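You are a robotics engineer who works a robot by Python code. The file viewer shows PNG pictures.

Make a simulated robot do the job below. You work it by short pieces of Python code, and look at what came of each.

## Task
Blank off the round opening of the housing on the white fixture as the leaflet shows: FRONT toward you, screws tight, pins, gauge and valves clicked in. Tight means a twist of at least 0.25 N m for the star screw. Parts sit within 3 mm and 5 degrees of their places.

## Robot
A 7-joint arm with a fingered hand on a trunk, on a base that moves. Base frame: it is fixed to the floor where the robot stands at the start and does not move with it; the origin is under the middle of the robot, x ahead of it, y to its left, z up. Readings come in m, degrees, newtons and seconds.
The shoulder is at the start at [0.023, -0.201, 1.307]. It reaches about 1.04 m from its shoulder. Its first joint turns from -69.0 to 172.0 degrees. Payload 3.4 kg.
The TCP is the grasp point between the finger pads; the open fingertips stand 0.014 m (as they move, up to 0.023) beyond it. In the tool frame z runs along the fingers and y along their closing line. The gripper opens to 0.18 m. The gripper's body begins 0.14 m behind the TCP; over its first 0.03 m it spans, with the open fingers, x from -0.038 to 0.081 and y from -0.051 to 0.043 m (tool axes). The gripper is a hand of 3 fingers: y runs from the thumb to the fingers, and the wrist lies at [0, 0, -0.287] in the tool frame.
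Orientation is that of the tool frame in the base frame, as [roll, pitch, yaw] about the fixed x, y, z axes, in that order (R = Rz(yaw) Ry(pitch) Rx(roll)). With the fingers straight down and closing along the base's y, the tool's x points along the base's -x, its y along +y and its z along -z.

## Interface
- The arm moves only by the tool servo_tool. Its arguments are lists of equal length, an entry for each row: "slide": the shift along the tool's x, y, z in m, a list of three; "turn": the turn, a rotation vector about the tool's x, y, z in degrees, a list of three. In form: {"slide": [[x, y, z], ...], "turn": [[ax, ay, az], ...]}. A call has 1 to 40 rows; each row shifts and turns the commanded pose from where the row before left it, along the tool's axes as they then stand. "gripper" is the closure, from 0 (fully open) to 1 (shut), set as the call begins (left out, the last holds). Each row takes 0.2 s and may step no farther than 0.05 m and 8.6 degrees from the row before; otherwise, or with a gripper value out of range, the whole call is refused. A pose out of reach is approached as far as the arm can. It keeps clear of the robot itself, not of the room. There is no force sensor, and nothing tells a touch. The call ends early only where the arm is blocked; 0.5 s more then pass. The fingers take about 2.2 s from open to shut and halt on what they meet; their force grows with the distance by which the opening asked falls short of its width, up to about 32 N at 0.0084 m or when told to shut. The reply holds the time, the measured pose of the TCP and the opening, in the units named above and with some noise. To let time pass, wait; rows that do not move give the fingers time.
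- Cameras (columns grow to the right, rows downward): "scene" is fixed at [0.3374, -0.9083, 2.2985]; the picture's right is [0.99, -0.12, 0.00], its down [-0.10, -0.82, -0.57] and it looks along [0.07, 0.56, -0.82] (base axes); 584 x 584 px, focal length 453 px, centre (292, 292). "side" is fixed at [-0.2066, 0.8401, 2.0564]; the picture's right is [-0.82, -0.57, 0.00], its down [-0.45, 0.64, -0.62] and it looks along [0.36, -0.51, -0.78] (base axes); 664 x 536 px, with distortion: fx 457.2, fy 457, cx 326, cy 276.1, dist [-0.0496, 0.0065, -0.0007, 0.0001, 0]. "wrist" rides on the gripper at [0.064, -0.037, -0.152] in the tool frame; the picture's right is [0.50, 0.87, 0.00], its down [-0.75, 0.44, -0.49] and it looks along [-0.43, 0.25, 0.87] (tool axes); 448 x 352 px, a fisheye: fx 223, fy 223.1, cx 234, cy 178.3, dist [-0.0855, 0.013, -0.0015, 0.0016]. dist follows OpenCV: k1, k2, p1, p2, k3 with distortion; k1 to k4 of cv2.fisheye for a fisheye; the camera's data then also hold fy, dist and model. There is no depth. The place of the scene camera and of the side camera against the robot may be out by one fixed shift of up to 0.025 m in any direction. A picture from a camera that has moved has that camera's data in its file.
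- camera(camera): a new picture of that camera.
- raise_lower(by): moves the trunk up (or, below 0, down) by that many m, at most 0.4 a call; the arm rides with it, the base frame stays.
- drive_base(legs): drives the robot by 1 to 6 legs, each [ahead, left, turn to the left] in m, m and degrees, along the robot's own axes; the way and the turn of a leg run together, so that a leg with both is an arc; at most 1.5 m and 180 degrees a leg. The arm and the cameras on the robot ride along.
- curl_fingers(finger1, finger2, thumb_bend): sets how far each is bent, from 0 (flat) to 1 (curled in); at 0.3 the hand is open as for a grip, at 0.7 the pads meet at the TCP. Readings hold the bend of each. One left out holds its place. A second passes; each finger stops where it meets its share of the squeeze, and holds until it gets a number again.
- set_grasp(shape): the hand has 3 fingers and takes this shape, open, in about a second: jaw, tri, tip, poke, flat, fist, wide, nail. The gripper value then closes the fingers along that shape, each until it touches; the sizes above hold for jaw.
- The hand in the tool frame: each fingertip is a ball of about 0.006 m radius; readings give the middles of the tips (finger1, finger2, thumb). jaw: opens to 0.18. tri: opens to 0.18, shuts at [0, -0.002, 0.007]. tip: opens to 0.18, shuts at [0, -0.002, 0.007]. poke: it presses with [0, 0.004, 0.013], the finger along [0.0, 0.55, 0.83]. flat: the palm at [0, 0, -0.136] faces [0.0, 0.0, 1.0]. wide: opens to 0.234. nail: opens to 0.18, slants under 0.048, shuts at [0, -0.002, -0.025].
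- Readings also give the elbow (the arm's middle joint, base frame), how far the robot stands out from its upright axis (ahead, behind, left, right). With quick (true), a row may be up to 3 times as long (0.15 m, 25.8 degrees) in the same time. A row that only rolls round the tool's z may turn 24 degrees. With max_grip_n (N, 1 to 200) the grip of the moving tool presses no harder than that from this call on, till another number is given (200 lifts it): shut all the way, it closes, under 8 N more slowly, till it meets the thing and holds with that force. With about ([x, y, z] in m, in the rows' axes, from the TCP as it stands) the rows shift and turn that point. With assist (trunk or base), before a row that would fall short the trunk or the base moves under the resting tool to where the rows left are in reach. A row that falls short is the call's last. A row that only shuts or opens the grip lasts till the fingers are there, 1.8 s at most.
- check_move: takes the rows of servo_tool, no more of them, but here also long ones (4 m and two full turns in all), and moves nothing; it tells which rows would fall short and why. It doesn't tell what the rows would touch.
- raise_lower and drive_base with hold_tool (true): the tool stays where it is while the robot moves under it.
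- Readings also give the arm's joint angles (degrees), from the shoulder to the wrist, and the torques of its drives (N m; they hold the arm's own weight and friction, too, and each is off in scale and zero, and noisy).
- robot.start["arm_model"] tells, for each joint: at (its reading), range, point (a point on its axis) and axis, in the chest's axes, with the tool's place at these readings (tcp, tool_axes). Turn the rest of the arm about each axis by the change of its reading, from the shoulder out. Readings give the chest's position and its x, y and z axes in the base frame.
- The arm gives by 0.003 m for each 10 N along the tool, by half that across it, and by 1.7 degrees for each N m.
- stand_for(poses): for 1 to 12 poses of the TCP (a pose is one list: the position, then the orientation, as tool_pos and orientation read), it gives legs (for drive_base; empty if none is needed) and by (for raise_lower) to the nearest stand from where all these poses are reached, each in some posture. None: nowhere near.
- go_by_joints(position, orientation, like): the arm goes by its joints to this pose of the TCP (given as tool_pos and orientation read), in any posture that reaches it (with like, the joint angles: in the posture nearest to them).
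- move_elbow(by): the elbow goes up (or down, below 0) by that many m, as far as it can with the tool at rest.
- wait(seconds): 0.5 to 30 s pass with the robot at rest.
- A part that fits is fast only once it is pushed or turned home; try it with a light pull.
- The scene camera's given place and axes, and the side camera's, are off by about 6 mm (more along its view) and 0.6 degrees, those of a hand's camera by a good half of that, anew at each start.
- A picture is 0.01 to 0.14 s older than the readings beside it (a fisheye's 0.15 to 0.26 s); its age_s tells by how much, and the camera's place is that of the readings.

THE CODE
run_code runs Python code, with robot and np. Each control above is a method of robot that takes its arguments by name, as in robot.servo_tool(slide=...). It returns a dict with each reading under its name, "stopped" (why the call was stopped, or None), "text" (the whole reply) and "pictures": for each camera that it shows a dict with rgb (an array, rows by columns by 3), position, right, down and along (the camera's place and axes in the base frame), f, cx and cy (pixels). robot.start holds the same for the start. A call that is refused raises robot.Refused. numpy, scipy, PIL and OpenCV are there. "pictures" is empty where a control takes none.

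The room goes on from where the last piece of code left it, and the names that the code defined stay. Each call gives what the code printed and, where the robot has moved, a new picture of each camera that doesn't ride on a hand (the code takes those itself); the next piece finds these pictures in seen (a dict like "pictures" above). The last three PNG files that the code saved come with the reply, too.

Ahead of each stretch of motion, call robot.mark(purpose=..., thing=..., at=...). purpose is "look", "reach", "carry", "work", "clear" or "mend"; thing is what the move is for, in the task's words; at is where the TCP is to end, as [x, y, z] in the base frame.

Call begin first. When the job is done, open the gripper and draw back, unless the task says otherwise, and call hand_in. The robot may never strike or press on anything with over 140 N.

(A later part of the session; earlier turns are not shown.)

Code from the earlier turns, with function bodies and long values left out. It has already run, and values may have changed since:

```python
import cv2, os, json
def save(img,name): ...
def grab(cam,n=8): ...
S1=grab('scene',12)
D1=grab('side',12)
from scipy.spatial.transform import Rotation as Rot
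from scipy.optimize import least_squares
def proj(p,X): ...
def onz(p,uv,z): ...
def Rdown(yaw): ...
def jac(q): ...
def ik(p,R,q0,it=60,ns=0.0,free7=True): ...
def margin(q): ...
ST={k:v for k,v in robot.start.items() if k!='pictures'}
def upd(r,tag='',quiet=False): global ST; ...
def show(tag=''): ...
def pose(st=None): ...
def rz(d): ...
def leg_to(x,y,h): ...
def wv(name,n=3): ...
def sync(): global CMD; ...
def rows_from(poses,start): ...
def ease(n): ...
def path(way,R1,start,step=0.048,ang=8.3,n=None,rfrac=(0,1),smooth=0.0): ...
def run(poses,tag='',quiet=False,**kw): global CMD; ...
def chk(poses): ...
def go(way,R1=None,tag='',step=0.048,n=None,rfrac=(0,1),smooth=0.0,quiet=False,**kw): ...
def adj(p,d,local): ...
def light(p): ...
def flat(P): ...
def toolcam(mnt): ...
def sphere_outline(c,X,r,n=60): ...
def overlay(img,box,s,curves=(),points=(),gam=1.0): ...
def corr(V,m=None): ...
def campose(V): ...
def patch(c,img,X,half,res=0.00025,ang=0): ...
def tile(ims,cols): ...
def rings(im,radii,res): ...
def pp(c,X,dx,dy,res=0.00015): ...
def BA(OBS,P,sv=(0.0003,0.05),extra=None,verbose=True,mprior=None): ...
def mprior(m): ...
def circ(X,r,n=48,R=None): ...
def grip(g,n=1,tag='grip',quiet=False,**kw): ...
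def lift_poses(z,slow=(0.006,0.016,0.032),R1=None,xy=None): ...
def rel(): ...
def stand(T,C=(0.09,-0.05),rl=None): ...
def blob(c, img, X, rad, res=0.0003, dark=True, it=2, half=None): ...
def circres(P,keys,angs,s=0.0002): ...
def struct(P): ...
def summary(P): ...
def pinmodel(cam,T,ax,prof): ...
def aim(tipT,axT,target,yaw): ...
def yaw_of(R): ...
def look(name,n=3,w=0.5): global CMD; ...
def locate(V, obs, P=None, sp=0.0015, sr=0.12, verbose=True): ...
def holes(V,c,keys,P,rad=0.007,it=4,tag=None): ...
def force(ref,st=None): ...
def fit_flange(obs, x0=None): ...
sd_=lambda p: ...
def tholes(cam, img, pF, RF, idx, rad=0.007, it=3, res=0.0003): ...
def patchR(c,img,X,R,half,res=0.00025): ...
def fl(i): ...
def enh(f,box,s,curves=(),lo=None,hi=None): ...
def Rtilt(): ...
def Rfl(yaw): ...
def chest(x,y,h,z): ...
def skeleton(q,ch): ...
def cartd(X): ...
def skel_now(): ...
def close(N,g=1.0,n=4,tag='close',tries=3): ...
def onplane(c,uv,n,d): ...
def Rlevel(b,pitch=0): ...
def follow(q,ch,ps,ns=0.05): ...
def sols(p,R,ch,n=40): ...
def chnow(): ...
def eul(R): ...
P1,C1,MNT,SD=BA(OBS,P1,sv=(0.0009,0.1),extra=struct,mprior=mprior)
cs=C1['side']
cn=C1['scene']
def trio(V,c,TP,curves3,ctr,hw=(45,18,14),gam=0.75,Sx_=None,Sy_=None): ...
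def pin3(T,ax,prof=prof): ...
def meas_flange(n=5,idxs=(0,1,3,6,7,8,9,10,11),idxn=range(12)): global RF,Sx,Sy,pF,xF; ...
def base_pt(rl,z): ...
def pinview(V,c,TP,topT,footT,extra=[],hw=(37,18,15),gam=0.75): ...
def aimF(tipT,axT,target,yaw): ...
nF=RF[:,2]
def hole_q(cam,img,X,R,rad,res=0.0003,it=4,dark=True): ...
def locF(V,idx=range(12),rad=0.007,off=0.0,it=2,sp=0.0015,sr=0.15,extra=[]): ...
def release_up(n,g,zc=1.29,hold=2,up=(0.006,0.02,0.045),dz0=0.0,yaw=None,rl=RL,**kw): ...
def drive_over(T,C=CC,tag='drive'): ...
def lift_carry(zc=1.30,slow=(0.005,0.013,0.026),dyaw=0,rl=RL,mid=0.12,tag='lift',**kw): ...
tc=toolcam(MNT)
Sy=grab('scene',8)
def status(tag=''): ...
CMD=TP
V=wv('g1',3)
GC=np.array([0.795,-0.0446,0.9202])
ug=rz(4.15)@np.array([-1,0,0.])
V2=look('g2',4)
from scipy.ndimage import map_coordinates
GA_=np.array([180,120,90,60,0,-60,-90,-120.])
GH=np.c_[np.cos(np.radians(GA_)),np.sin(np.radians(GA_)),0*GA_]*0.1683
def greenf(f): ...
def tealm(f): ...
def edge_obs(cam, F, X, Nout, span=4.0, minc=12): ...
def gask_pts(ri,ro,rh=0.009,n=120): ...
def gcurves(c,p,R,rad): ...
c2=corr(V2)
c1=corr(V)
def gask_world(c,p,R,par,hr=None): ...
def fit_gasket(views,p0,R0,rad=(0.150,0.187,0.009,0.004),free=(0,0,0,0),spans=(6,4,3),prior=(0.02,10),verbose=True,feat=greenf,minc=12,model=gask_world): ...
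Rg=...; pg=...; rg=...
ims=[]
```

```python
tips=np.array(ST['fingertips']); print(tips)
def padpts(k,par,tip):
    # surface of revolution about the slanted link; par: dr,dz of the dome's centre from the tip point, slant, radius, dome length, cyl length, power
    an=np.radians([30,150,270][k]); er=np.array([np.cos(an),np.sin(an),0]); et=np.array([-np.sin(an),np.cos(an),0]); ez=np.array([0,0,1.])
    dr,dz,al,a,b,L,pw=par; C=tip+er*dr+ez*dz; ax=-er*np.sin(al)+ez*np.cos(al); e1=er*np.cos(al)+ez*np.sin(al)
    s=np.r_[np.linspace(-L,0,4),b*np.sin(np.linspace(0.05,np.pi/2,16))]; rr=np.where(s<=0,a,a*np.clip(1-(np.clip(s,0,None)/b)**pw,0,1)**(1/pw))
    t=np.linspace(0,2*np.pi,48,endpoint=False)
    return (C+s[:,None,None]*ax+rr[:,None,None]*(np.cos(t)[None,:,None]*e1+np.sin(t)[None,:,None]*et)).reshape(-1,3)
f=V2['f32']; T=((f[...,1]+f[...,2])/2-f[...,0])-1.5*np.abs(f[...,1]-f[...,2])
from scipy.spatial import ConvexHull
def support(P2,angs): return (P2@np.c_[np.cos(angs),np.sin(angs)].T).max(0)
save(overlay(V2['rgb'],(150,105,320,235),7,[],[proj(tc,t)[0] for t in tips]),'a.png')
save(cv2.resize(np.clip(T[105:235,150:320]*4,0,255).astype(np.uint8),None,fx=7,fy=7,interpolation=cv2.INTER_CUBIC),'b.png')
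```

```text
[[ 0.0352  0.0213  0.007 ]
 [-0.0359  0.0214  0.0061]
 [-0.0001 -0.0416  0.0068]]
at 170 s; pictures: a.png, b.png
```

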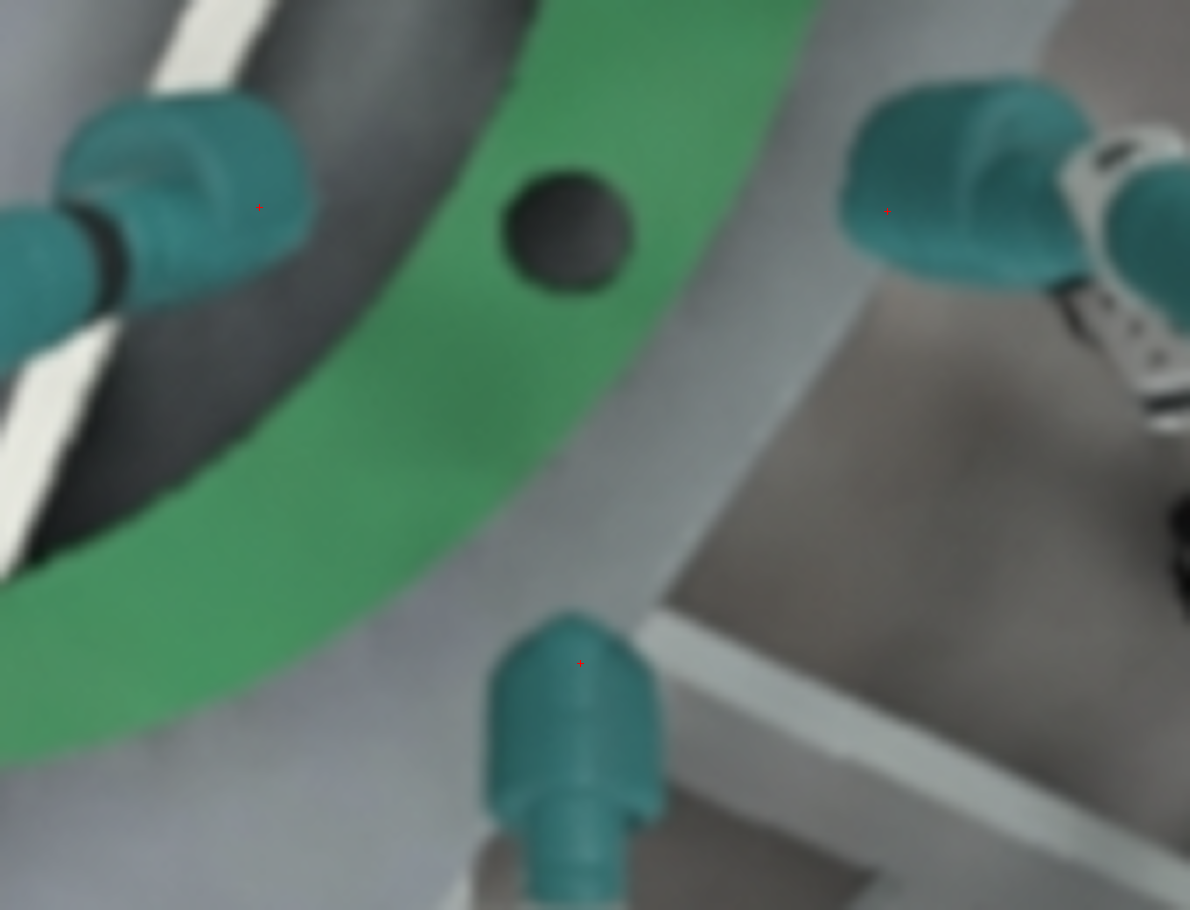

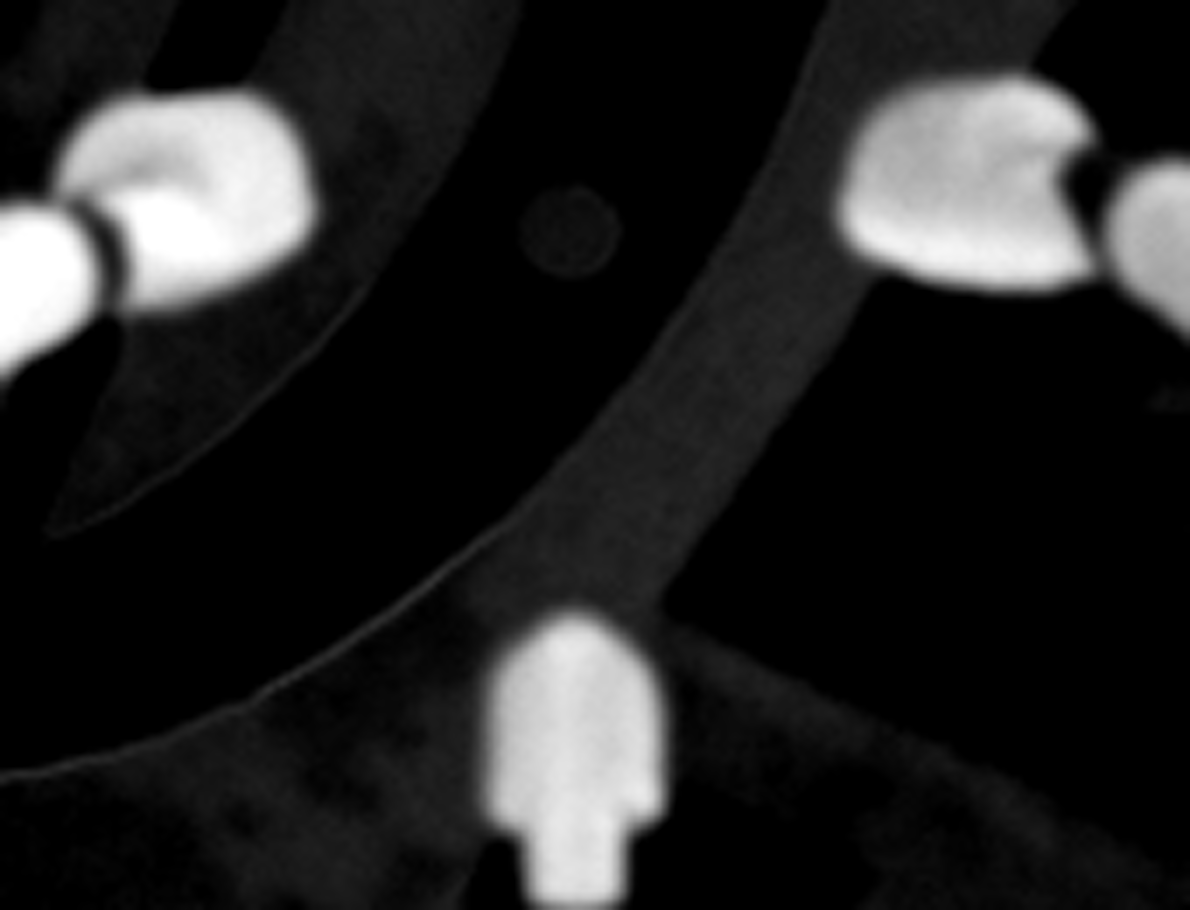

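```python
cont=[]
Tz=cv2.resize(T,None,fx=7,fy=7,interpolation=cv2.INTER_CUBIC)
cs_,_=cv2.findContours((Tz[105*7:235*7,150*7:320*7]>28).astype(np.uint8),cv2.RETR_LIST,cv2.CHAIN_APPROX_NONE)
P=np.vstack([k[:,0,:] for k in cs_ if len(k)>200]).astype(float)
sel=[P[(P[:,0]>830)&(P[:,0]<1010)&(P[:,1]<300)],P[(P[:,0]>470)&(P[:,0]<680)&(P[:,1]>600)&(P[:,1]<790)],P[(P[:,0]>170)&(P[:,0]<330)&(P[:,1]<320)]]
sel=[(s+0.5)/7-0.5+[150,105] for s in sel]
angs=[np.radians(np.arange(100,262,8)),np.radians(np.arange(-180,1,9)),np.radians(np.arange(-90,72,8))]
def res(x):
    out=[]
    for k in range(3):
        P2=proj(tc,padpts(k,x[:7],tips[k]))+x[7:9]
        out.append(support(P2,angs[k])-support(sel[k],angs[k]))
    return np.r_[np.concatenate(out)/0.3,x[7:9]/1.0,(x[5]-0.008)/0.003,(x[2]-np.radians(40))/0.3]
s=least_squares(res,[0.006,-0.007,np.radians(40),0.011,0.014,0.008,1.7,0,0],x_scale=[1e-3,1e-3,.05,1e-3,1e-3,1e-3,.1,.3,.3])
x=s.x; print(x,np.degrees(x[2]),np.sqrt(np.mean(s.fun**2))*0.3, np.sqrt(np.diag(np.linalg.inv(s.jac.T@s.jac))))
PAD=x[:7].copy()
cur=[]
for k in range(3):
    P2=proj(tc,padpts(k,PAD,tips[k]))+x[7:9]; h=ConvexHull(P2).vertices; cur.append(P2[np.r_[h,h[0]]])
save(overlay(V2['rgb'],(150,105,320,235),7,cur),'a.png')
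Q=padpts(2,PAD,np.array([0,0,0.0068]))
for z in np.arange(-0.012,0.016,0.002):
    m=np.abs(Q[:,2]-z)<0.0005
    if m.any(): print(round(z*1000),'inner',round(Q[m,1].max()*1000,1),'outer',round(Q[m,1].min()*1000,1),'halfwidth',round(Q[m,0].max()*1000,1))
print(Q[:,2].max())
```

```text
[ 0.0055 -0.      1.3142  0.0113  0.0118  0.0021  1.4988  0.0482  0.4517] 75.29966212672574 0.5480849564092003 [0.0007 0.0017 0.0397 0.0001 0.0006 0.0011 0.0581 0.052  0.7965]
-4 inner -2.0 outer -4.9 halfwidth 4.3
-2 inner 1.0 outer -5.5 halfwidth 8.0
0 inner 2.7 outer -5.8 halfwidth 9.0
2 inner 3.4 outer -6.4 halfwidth 10.5
4 inner 4.6 outer -6.1 halfwidth 10.9
6 inner 5.5 outer -7.5 halfwidth 11.3
8 inner 5.9 outer -7.9 halfwidth 11.2
10 inner 6.0 outer -8.6 halfwidth 10.9
12 inner 4.5 outer -9.0 halfwidth 9.8
14 inner 2.8 outer -9.6 halfwidth 8.9
0.01781061973789013
at 170 s; pictures: a.png
```

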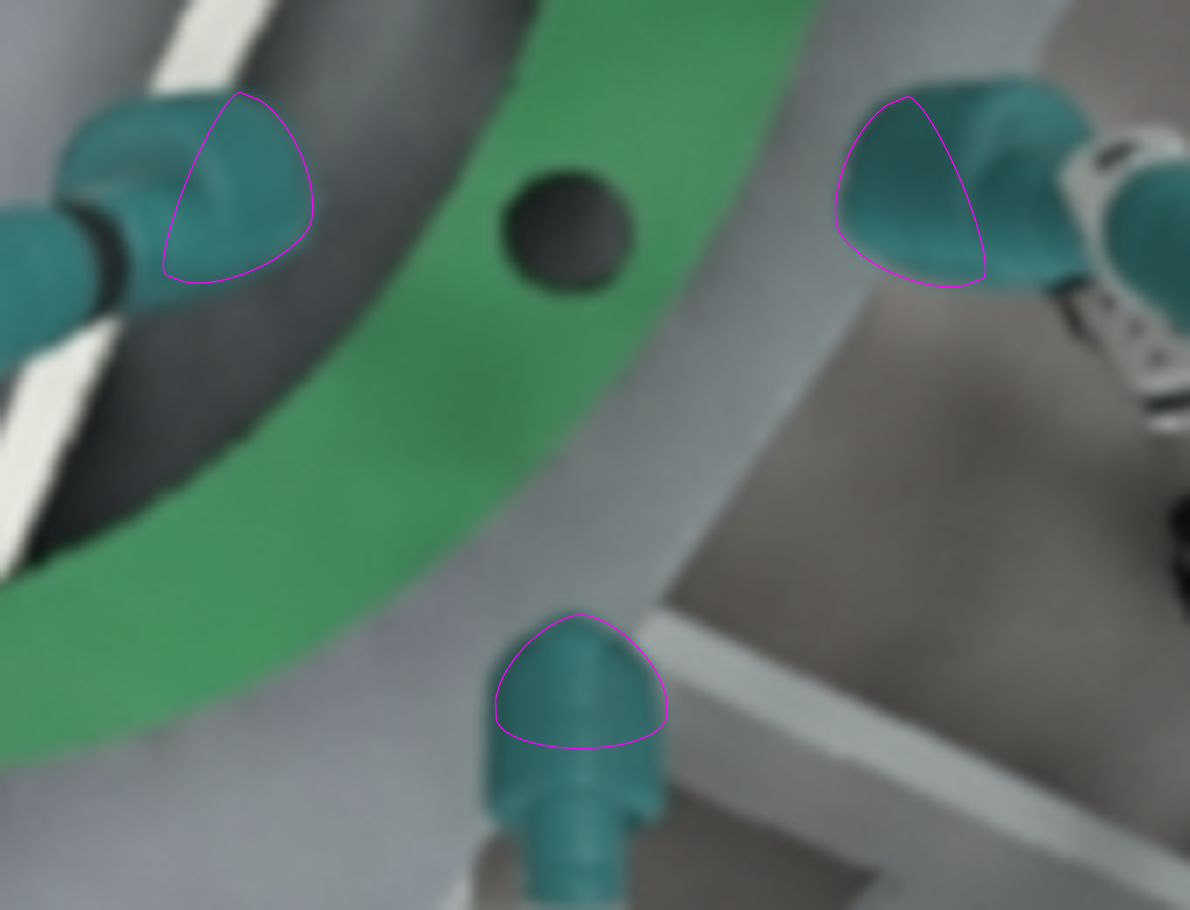

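```python
pg,Rg,rg=fit_gasket([(c2,V2['f32'])],GC,rz(4.15),free=(1,1,1,1))
for uv in [(690/3,100/3),(555/3,335/3),(450/3,565/3),(678/3,72/3),(525/3,330/3)]:
    X=onz(c2,np.array(uv),0.917); X=np.array(X).reshape(-1)[:3]; print(X.round(4),round(float((X-pg)@ug),4))
ug=Rg@np.array([-1,0,0.]); ug[2]=0; ug/=np.linalg.norm(ug)
zmid=0.9190
Rg_t=Rdown(274.15)@Rot.from_euler('x',-4,degrees=True).as_matrix()
print('thumb dz',(Rg_t@np.array([0,-0.027,0]))[2])
Tg=np.r_[(pg+ug*0.177)[:2],zmid+0.0065]
Tg[:2]-=(Rg_t@np.array([0,0,0.0065]))[:2]
print(Tg,CMD[0])
```

```text
fit [ 0.7946 -0.045   0.9203] [0.26 0.18 4.21] par [0.1508 0.186  0.0092 0.0021] n [155] med px 0.09 sd [0.19 0.17 0.74] [0.21 0.11 0.09] [0.17 0.25 0.12 0.36]
[ 0.6869 -0.1447  0.917 ] 0.1145
[ 0.6793 -0.0549  0.917 ] 0.1157
[0.6723 0.0475 0.917 ] 0.1153
[ 0.6958 -0.1512  0.917 ] 0.1061
[ 0.689  -0.0511  0.917 ] 0.1057
thumb dz -0.0018834247910913865
[ 0.6185 -0.058   0.9255] [ 0.6245 -0.0556  0.9674]
at 170 s; pictures: none, as the robot has not moved
```

```python
REF=dict(ST)
ps=path([Tg+[0,0,0.02],Tg],Rg_t,CMD,step=0.016,rfrac=(0,0.6))
r=run(ps,'down',gripper=0.655)
V3=look('g3',3)
print(force(REF))
c3=corr(V3)
pg3,Rg3,rg3=fit_gasket([(c3,V3['f32'])],pg,Rg,rad=rg)
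p_,R_=campose(V3)
tips=np.array(ST['fingertips']); tw=(tips@R_.T+p_-pg3)@Rg3
print('tips in gasket frame',tw.round(4),np.hypot(tw[:,0],tw[:,1]).round(4), p_)
save(overlay(V3['rgb'],(0,0,320,240),4,gcurves(c3,pg3,Rg3,rg3)),'a.png')
```

```text
[down] t=172.2 stop=None pos=[0.6176, -0.0591, 0.9254] ori=[176.1, 0.0, -85.8] w=0.0621 base=[-0.0984, -0.1378, 66.3]
    q=[-33.6, 99.7, -7.2, 77.3, -66.5, 55.3, 42.9] tau=[8.81, 16.35, 5.17, -1.23, 0.3, 0.16, 0.21] chestz=1.3874
    tips=[[0.0318, 0.0189, 0.0068], [-0.0316, 0.0178, 0.0067], [0.0003, -0.0369, 0.0068]] bend=[0.56, 0.57, 0.56]
[ 0.68 -0.56  3.32 -0.02 -0.04  0.01]
fit [ 0.7949 -0.0449  0.92  ] [0.09 0.22 4.09] par [0.1508 0.186  0.0092 0.0021] n [126] med px 0.11 sd [0.12 0.16 0.35] [0.14 0.11 0.07] [0. 0. 0. 0.]
tips in gasket frame [[-0.1971 -0.0334 -0.001 ]
 [-0.1961  0.03   -0.0011]
 [-0.1414 -0.0018 -0.0048]] [0.1999 0.1984 0.1415] [ 0.6177 -0.0592  0.9252]
at 173 s; pictures: scene, side, a.png
```

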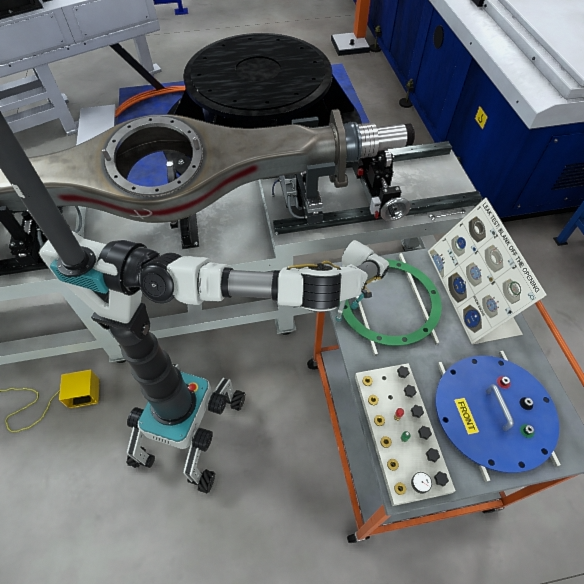

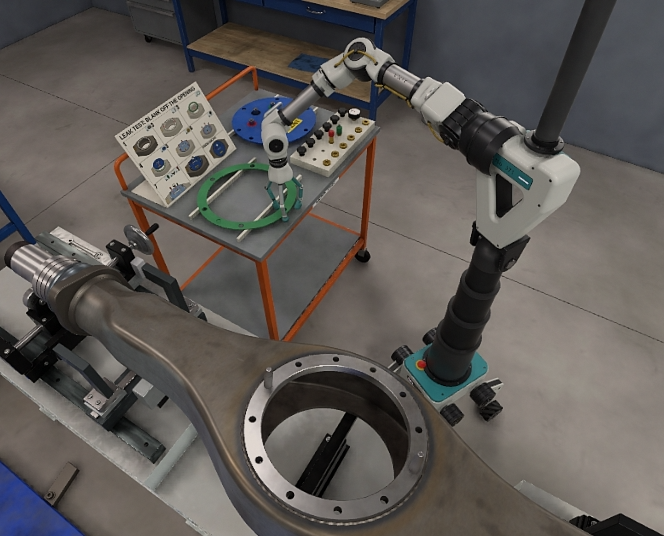

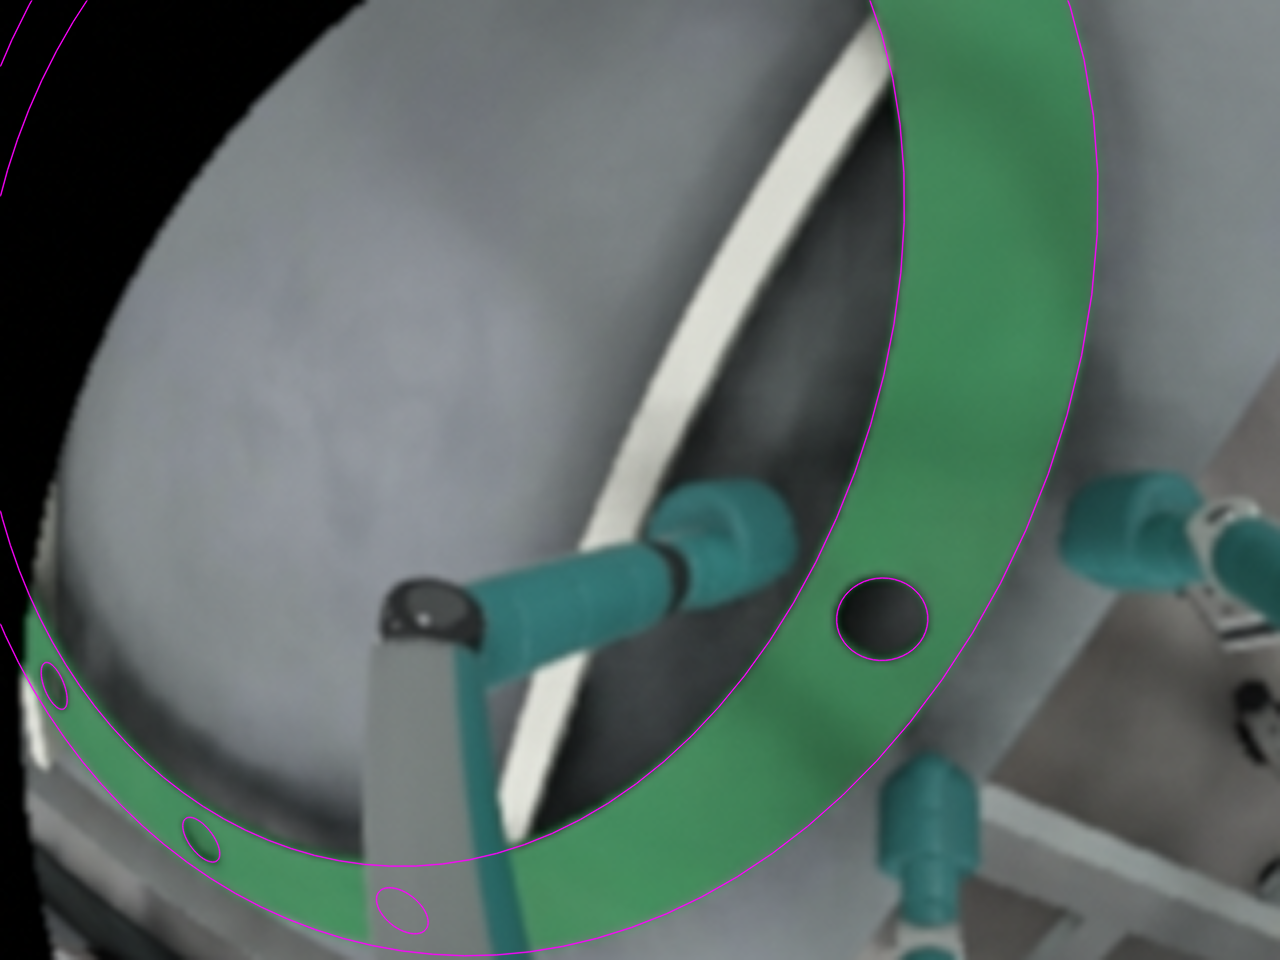

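```python
REF=dict(ST)
r=close(28,g=0.79,n=4)
print(force(REF))
V4=wv('g4',3); c4=corr(V4)
pg4,Rg4,_=fit_gasket([(c4,V4['f32'])],pg3,Rg3,rad=rg)
p_,R_=campose(V4)
tips=np.array(ST['fingertips']); tw=(tips@R_.T+p_-pg4)@Rg4
print('tips in gasket frame',tw.round(4),np.hypot(tw[:,0],tw[:,1]).round(4), p_)
save(overlay(V4['rgb'],(0,0,320,240),4,gcurves(c4,pg4,Rg4,rg)),'a.png')
```

```text
[close] t=174.5 stop=None pos=[0.6174, -0.0592, 0.925] ori=[176.0, -0.1, -85.8] w=0.0144 base=[-0.0984, -0.1379, 66.3]
    q=[-33.7, 99.7, -7.2, 77.4, -66.5, 55.3, 42.9] tau=[8.48, 17.25, 5.98, -1.7, 0.45, 0.14, 0.18] chestz=1.3874
    tips=[[0.0083, 0.0042, 0.0059], [-0.0075, 0.004, 0.0049], [0.0, -0.0109, 0.0063]] bend=[0.69, 0.69, 0.67]
[ 0.15 -0.15 -1.3  -0.01 -0.01 -0.03]
fit [ 0.8133 -0.0448  0.9071] [ 7.64  5.18 11.12] par [0.1508 0.186  0.0092 0.0021] n [48] med px 0.57 sd [0.66 1.05 2.29] [0.72 0.45 0.36] [0. 0. 0. 0.]
tips in gasket frame [[-0.2006  0.0149 -0.0079]
 [-0.1985  0.0305 -0.0088]
 [-0.1846  0.0212 -0.0088]] [0.2011 0.2009 0.1858] [ 0.6177 -0.0593  0.925 ]
at 175 s; pictures: scene, side, a.png
```

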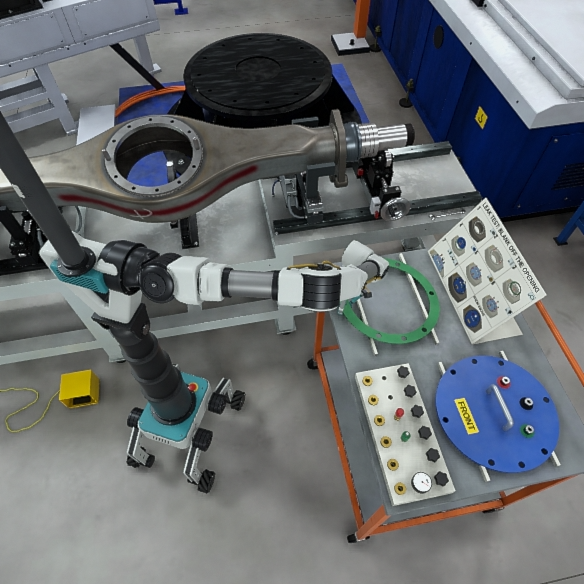

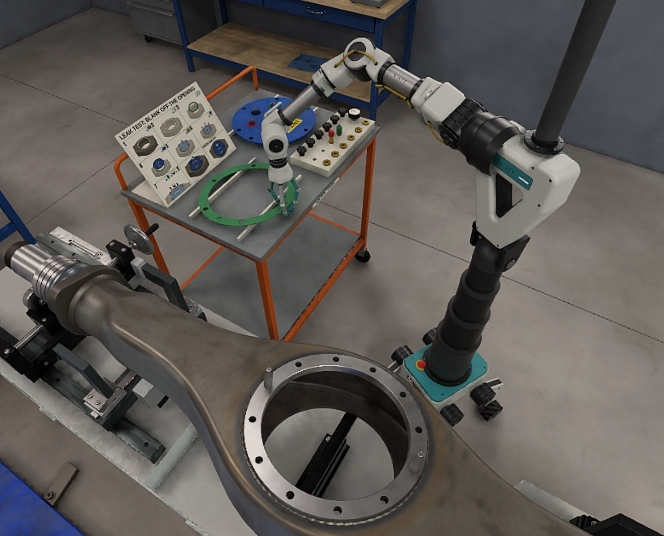

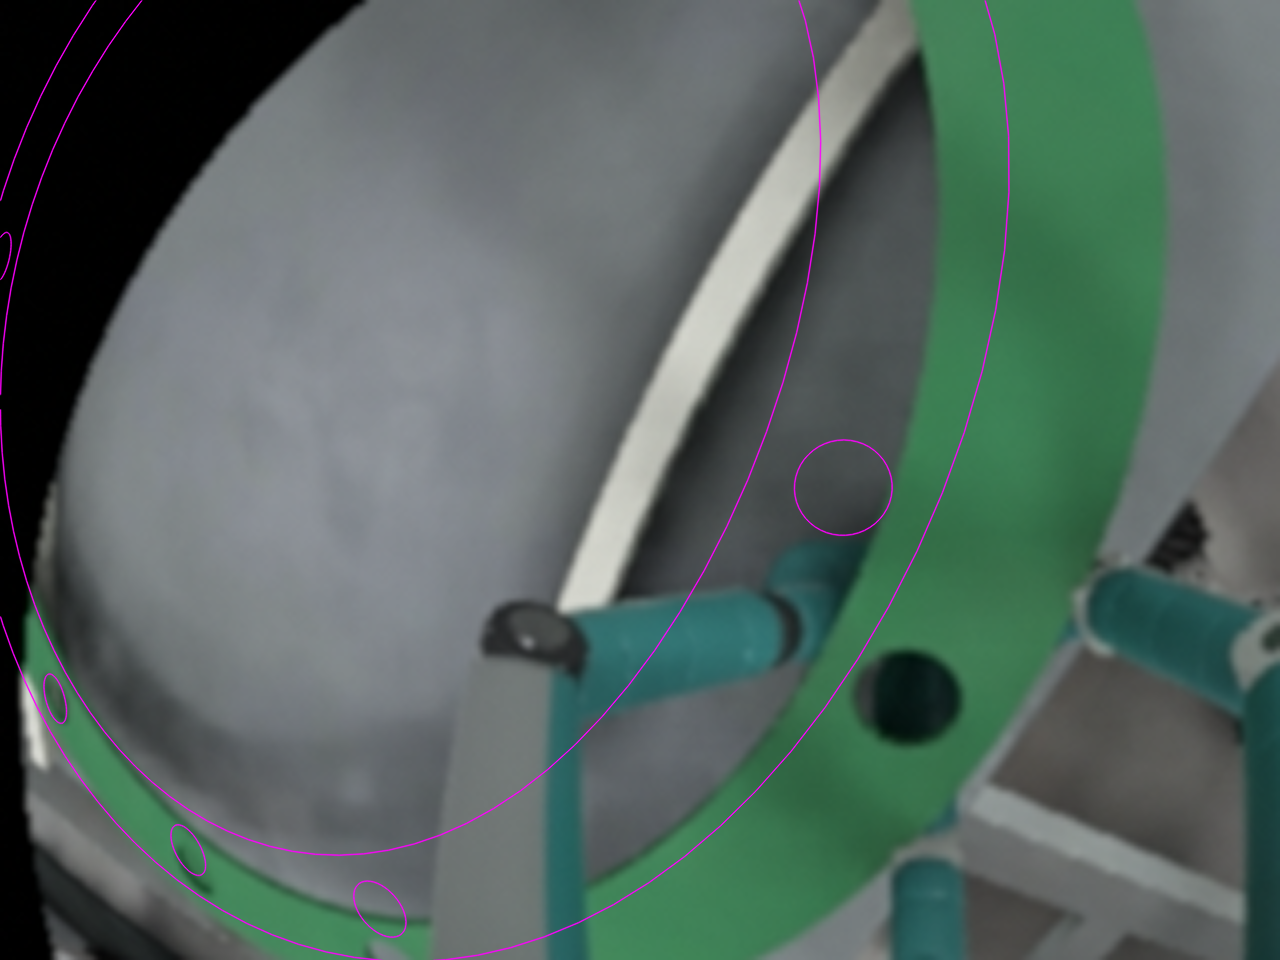

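```python
Sx=grab('side',3); Sy=grab('scene',3)
Rt=Rot.from_rotvec(np.radians(4.5)*(rz(4.15)@[0,1,0])).as_matrix()
piv=pg3-ug*0.11
pi_=piv+Rt@(pg3-piv)+ug*0.004
pg4,Rg4,_=fit_gasket([(c4,V4['f32'])],pi_,Rt@Rg3,rad=rg,spans=(12,8,5,3))
pgs,Rgs,_=fit_gasket([(cs,Sx['f32']),(cn,Sy['f32'])],pg4,Rg4,rad=rg,minc=8)
tw=(tips@R_.T+p_-pg4)@Rg4
print('tips in gasket frame',tw.round(4),np.hypot(tw[:,0],tw[:,1]).round(4), p_)
print('g0',pg4+Rg4@GH[0], 'inner edge in tool',(pg4+Rg4@[-0.150,0,0]-p_)@R_,'outer',(pg4+Rg4@[-0.187,0,0]-p_)@R_)
save(overlay(V4['rgb'],(0,0,448,352),3,gcurves(c4,pg4,Rg4,rg)),'a.png')
u=proj(cs,p_)[0].astype(int); u2=proj(cn,p_)[0].astype(int)
save(tile([overlay(Sx['rgb'],(u[0]-40,u[1]-45,u[0]+40,u[1]+35),8,gam=0.8),overlay(Sy['rgb'],(u2[0]-40,u2[1]-45,u2[0]+40,u2[1]+35),8,gam=0.8)],2),'b.png')
print(ST)
```

```text
fit [ 0.7895 -0.0458  0.9317] [0.34 5.93 3.97] par [0.1508 0.186  0.0092 0.0021] n [134] med px 0.14 sd [0.11 0.14 0.3 ] [0.11 0.09 0.07] [0. 0. 0. 0.]
fit [ 0.7895 -0.0453  0.9317] [0.01 5.74 4.14] par [0.1508 0.186  0.0092 0.0021] n [256, 239] med px 0.12 sd [0.16 0.14 0.2 ] [0.07 0.06 0.09] [0. 0. 0. 0.]
tips in gasket frame [[-0.1747 -0.0101 -0.0305]
 [-0.1746  0.0057 -0.0296]
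 [-0.1596 -0.0017 -0.0305]] [0.175  0.1747 0.1596] [ 0.6177 -0.0593  0.925 ]
g0 [ 0.6225 -0.0574  0.9491] inner edge in tool [-0.0015 -0.0215 -0.0238] outer [-0.0016  0.0155 -0.025 ]
{'stopped': None, 'text': "time_s: 174.5\ntool_pos: [0.6174, -0.0592, 0.925]\norientation: [176.0, -0.1, -85.8]\ngrip_width: 0.0144\nshape: jaw\nbend: [0.69, 0.69, 0.67]\nfingertips: [[0.0083, 0.0042, 0.0059], [-0.0075, 0.004, 0.0049], [0.0, -0.0109, 0.0063]]\njoint angles: [-33.7, 99.7, -7.2, 77.4, -66.5, 55.3, 42.9]\njoint torques: [8.48, 17.25, 5.98, -1.7, 0.45, 0.14, 0.18]\nelbow: [0.4628, -0.2991, 1.4193]\njoints allow a turn about the tool's z of: [200.0, -210.0]\ntrunk travel left (down, up): [-0.494, 0.048]\nrobot x, y, heading: [-0.0984, -0.1379, 66.3]\nstands out: [0.419, 0.287, 0.271, 0.756]\nchest position: [-0.0903, -0.1383, 1.3874]\nchest axes: [[0.4046, 0.9145, -0.0029], [-0.9144, 0.4046, 0.007], [0.0076, -0.0002, 1.0]]", 'time_s': 174.5, 'tool_pos': [0.6174, -0.0592, 0.925], 'orientation': [176.0, -0.1, -85.8], 'grip_width': 0.0144, 'shape': 'jaw', 'bend': [0.69, 0.69, 0.67], 'fingertips': [[0.0083, 0.0042, 0.0059], [-0.0075, 0.004, 0.0049], [0.0, -0.0109, 0.0063]], 'joint angles': [-33.7, 99.7, -7.2, 77.4, -66.5, 55.3, 42.9], 'joint torques': [8.48, 17.25, 5.98, -1.7, 0.45, 0.14, 0.18], 'elbow': [0.4628, -0.2991, 1.4193], "joints allow a turn about the tool's z of": [200.0, -210.0], 'trunk travel left (down, up)': [-0.494, 0.048], 'robot x, y, heading': [-0.0984, -0.1379, 66.3], 'stands out': [0.419, 0.287, 0.271, 0.756], 'chest position': [-0.0903, -0.1383, 1.3874], 'chest axes': [[0.4046, 0.9145, -0.0029], [-0.9144, 0.4046, 0.007], [0.0076, -0.0002, 1.0]]}
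at 175 s; pictures: a.png, b.png
```

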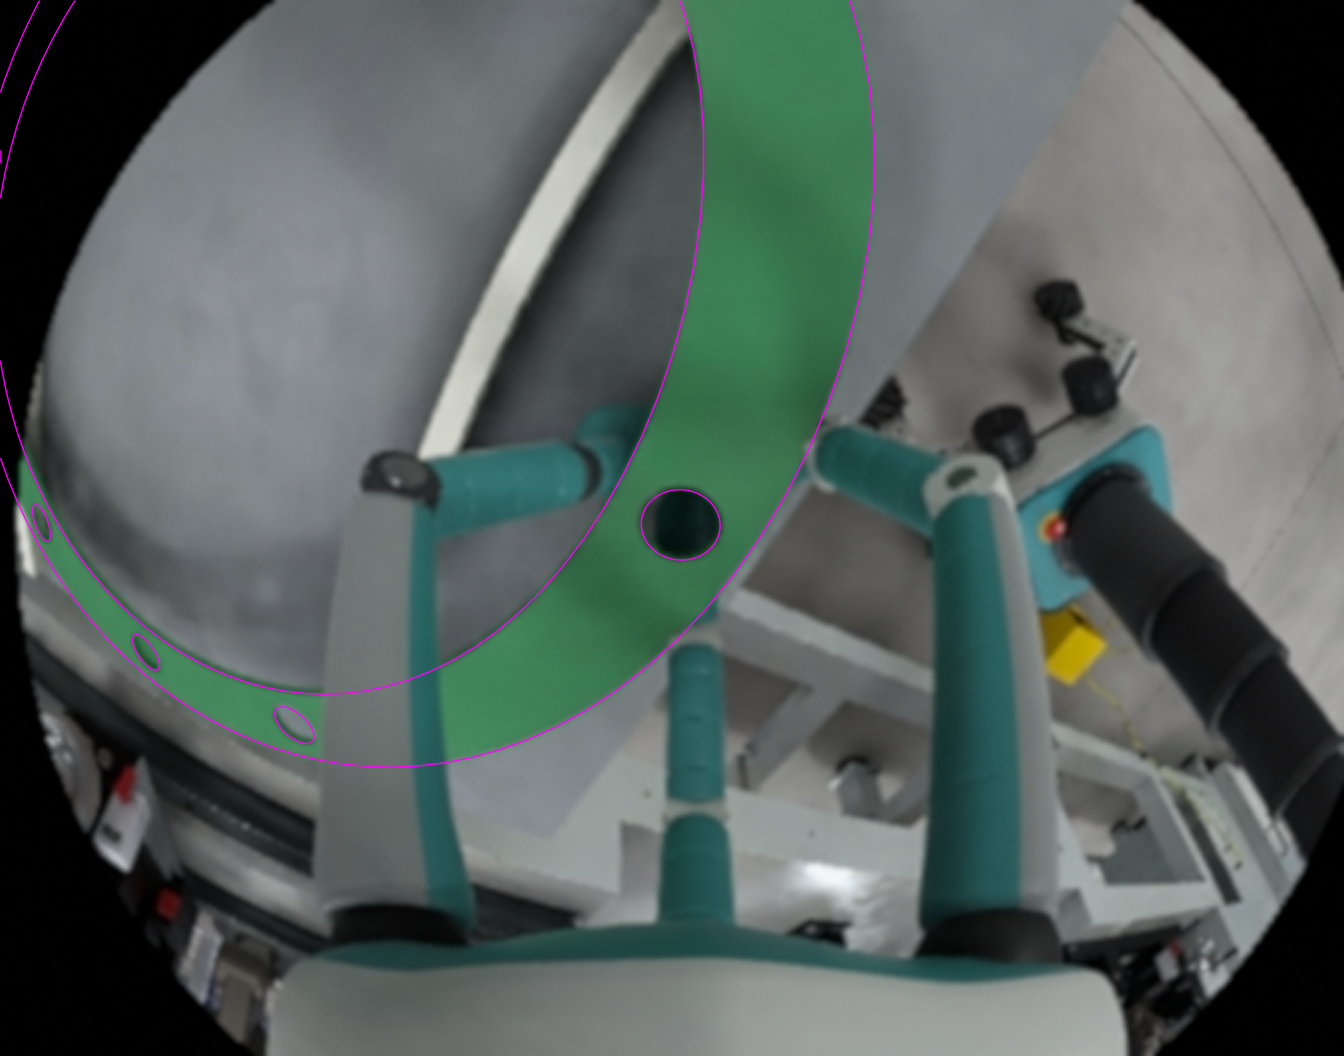

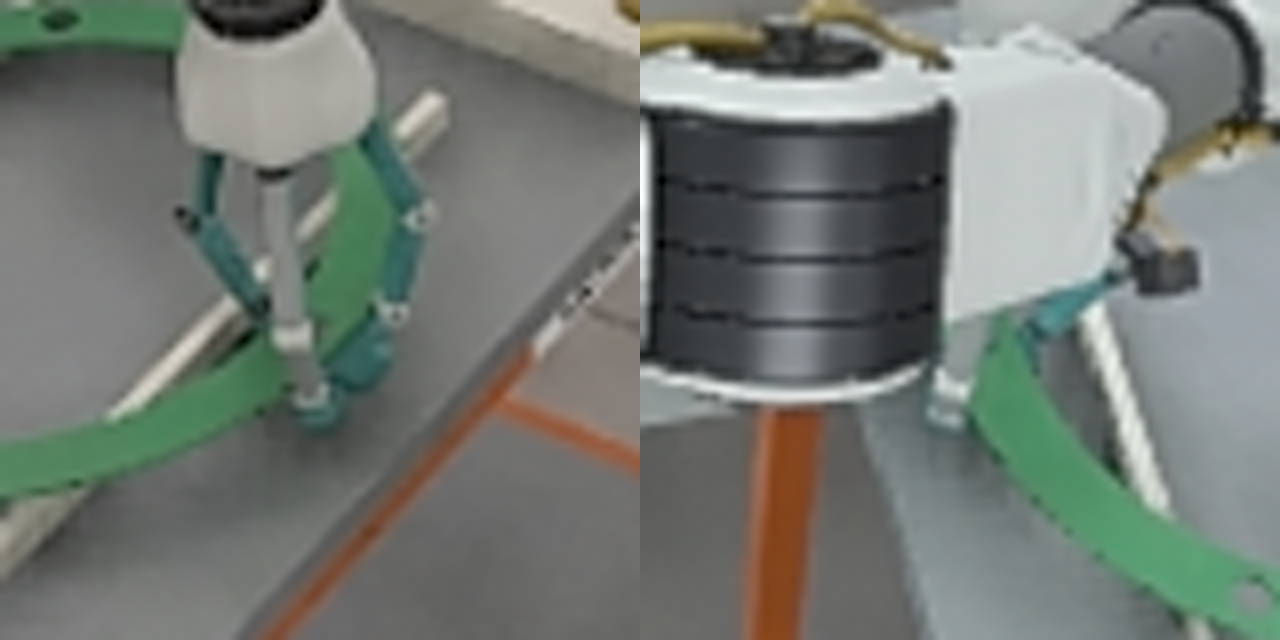

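```python
def inhand(p,R,TP): return (p-TP[0])@TP[1], TP[1].T@R
gT=inhand(pg4,Rg4,(p_,R_)); print(gT[0],Rot.from_matrix(gT[1]).as_euler('xyz',degrees=True))
REFg=dict(ST)
robot.mark(purpose="carry",thing="gasket",at=[float(v) for v in fl(9)+nF*0.02])
p,R=CMD
R1=R@Rot.from_euler('x',5,degrees=True).as_matrix()
ps=path([p+[0,0,0.035]],R1,CMD,step=0.007,rfrac=(0.2,1))
r=run(ps,'lift')
V5=look('g5',3); c5=corr(V5); TP=campose(V5)
print(force(REFg))
pg5,Rg5,_=fit_gasket([(c5,V5['f32'])],TP[0]+TP[1]@gT[0],TP[1]@gT[1],rad=rg,spans=(12,8,5,3))
g5=inhand(pg5,Rg5,TP); print(g5[0],Rot.from_matrix(g5[1]).as_euler('xyz',degrees=True))
save(overlay(V5['rgb'],(0,0,448,352),3,gcurves(c5,pg5,Rg5,rg)),'a.png')
```

```text
[-0.0009 -0.1714 -0.019 ] [-179.6207   -1.8627  -89.7719]
[lift] t=177.3 stop=None pos=[0.616, -0.059, 0.9594] ori=[-178.9, -0.4, -85.8] w=0.0115 base=[-0.0984, -0.1379, 66.3]
    q=[-16.7, 106.0, -25.4, 85.5, -67.8, 50.1, 48.6] tau=[8.11, 18.6, 5.83, -2.29, 0.22, 0.13, 0.27] chestz=1.3874
    tips=[[0.0106, 0.006, 0.0069], [-0.0102, 0.0052, 0.0066], [0.0006, -0.0129, 0.0079]] bend=[0.68, 0.68, 0.67]
[-0.72  0.37 -1.3  -0.01  0.04  0.01]
fit [ 0.7841 -0.0461  0.9439] [ 0.28 11.49  3.96] par [0.1508 0.186  0.0092 0.0021] n [152] med px 0.12 sd [0.08 0.14 0.24] [0.09 0.06 0.07] [0. 0. 0. 0.]
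[-0.0014 -0.1667  0.018 ] [-179.4785  -12.5512  -89.9137]
at 178 s; pictures: scene, side, a.png
```

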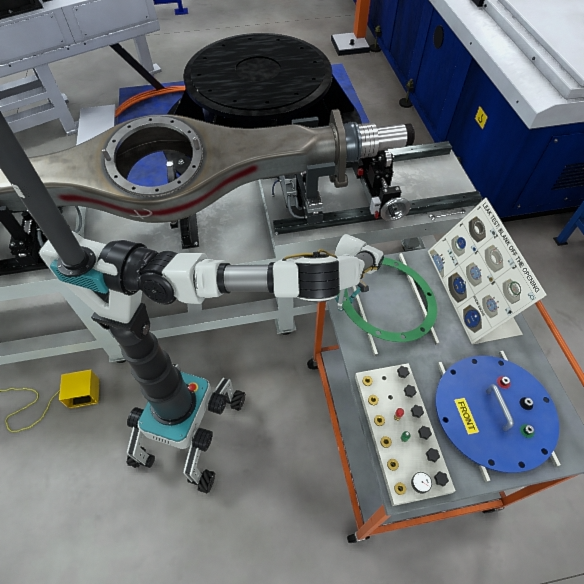

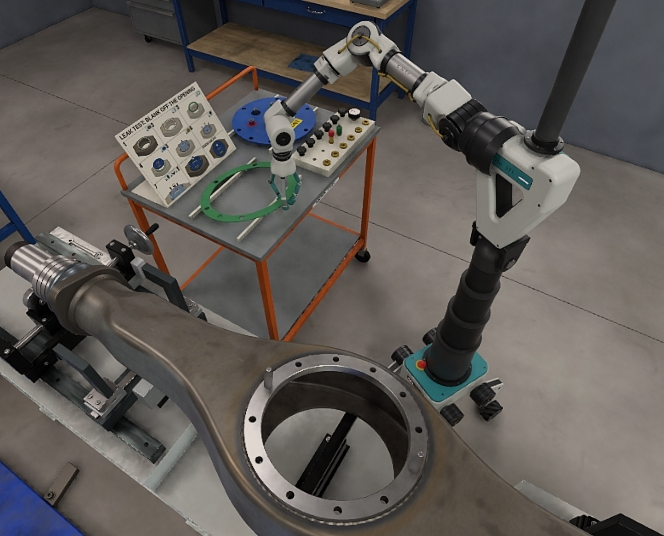

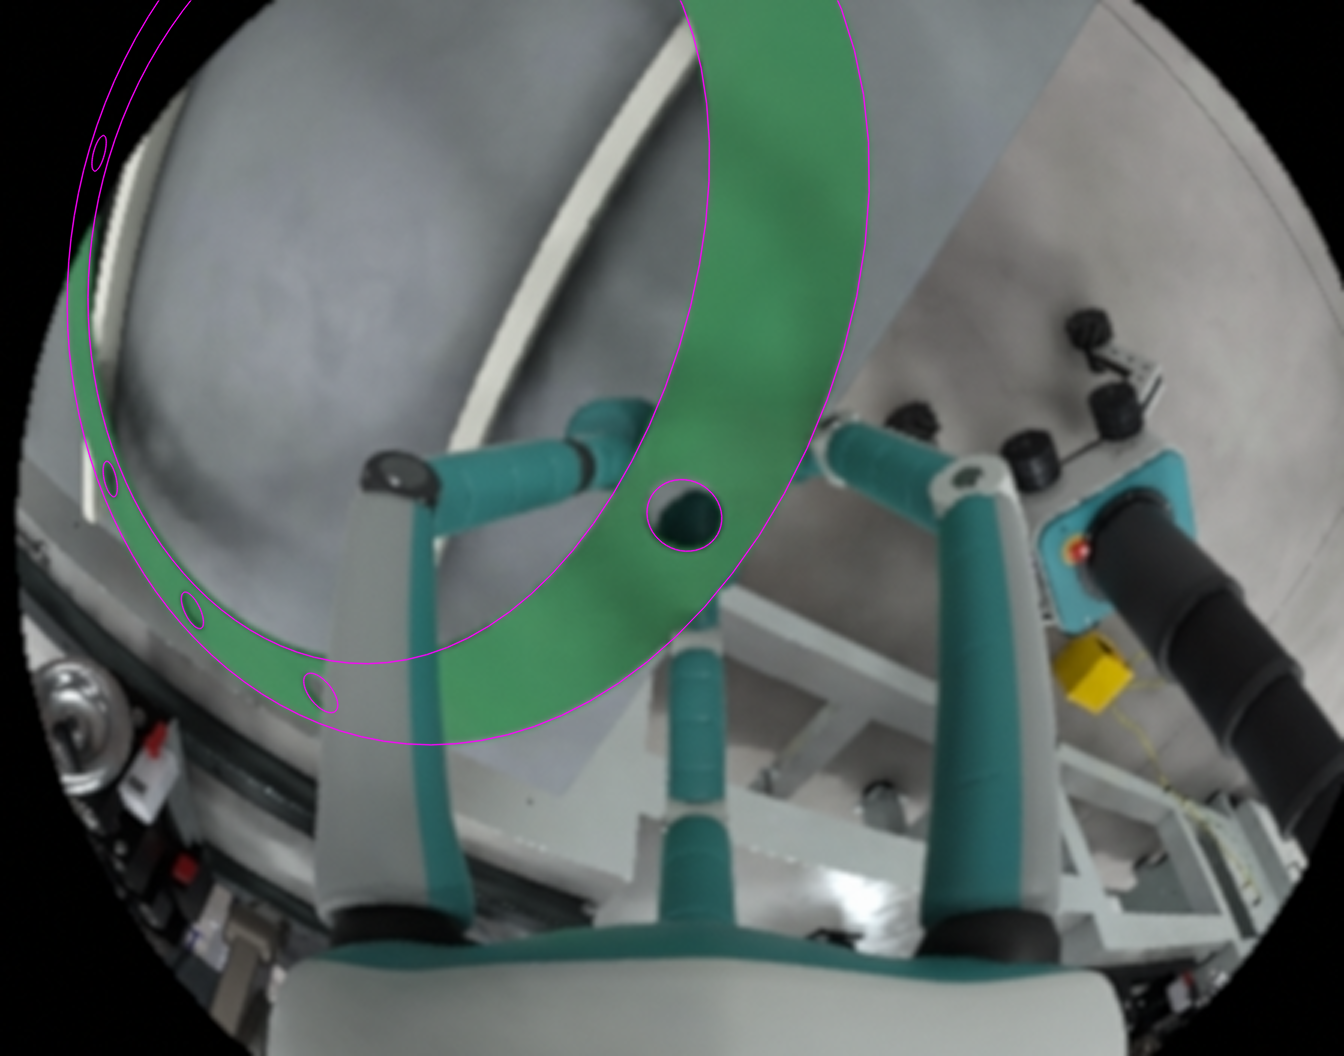

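```python
def rzfit(obs):
    # same point (r,z) on the three fingers; obs: {k:uv}
    def P(k,x): an=np.radians([30,150,270][k]); return np.array([x[0]*np.cos(an),x[0]*np.sin(an),x[1]])
    s=least_squares(lambda x:np.concatenate([proj(tc,P(k,x))[0]-np.array(u) for k,u in obs.items()]),[0.04,0.0],x_scale=0.001)
    return (s.x*1000).round(1),s.fun.round(1)
c7=lambda x,y:(150+(x+0.5)/7-0.5,105+(y+0.5)/7-0.5)
print('apex',rzfit({0:c7(841,205),1:c7(573,611),2:c7(316,210)}))
print('rear top',rzfit({0:c7(968,200),1:c7(575,772),2:c7(222,205)}))
print('hinge',rzfit({0:c7(1125,215),1:(232.3,237.3),2:c7(95,255)}))
print('knuckle',rzfit({0:(1062/3,490/3),1:(697/3,862/3),2:(315/3,490/3)}))
save(overlay(V2['rgb'],(90,100,230,190),10,gam=0.8),'a.png')
save(overlay(V2['rgb'],(250,100,390,190),10,gam=0.8),'b.png')
save(overlay(V2['rgb'],(200,180,265,310),9,gam=0.8),'c.png')
```

```text
apex (array([36.4, 12. ]), array([ 0. ,  0.7,  0.3, -1. , -1.4,  0.2]))
rear top (array([48.1, -4.6]), array([-1.3,  1.4,  0.1, -3. , -4.9,  1.1]))
hinge (array([ 57.6, -25.9]), array([-4.5,  3. , -0.4, -1.4, -6. , -2.1]))
knuckle (array([ 69.9, -75. ]), array([ 0.6, -1.5, -0.3,  4. ,  3.4, -0.6]))
at 178 s; pictures: a.png, b.png, c.png
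```

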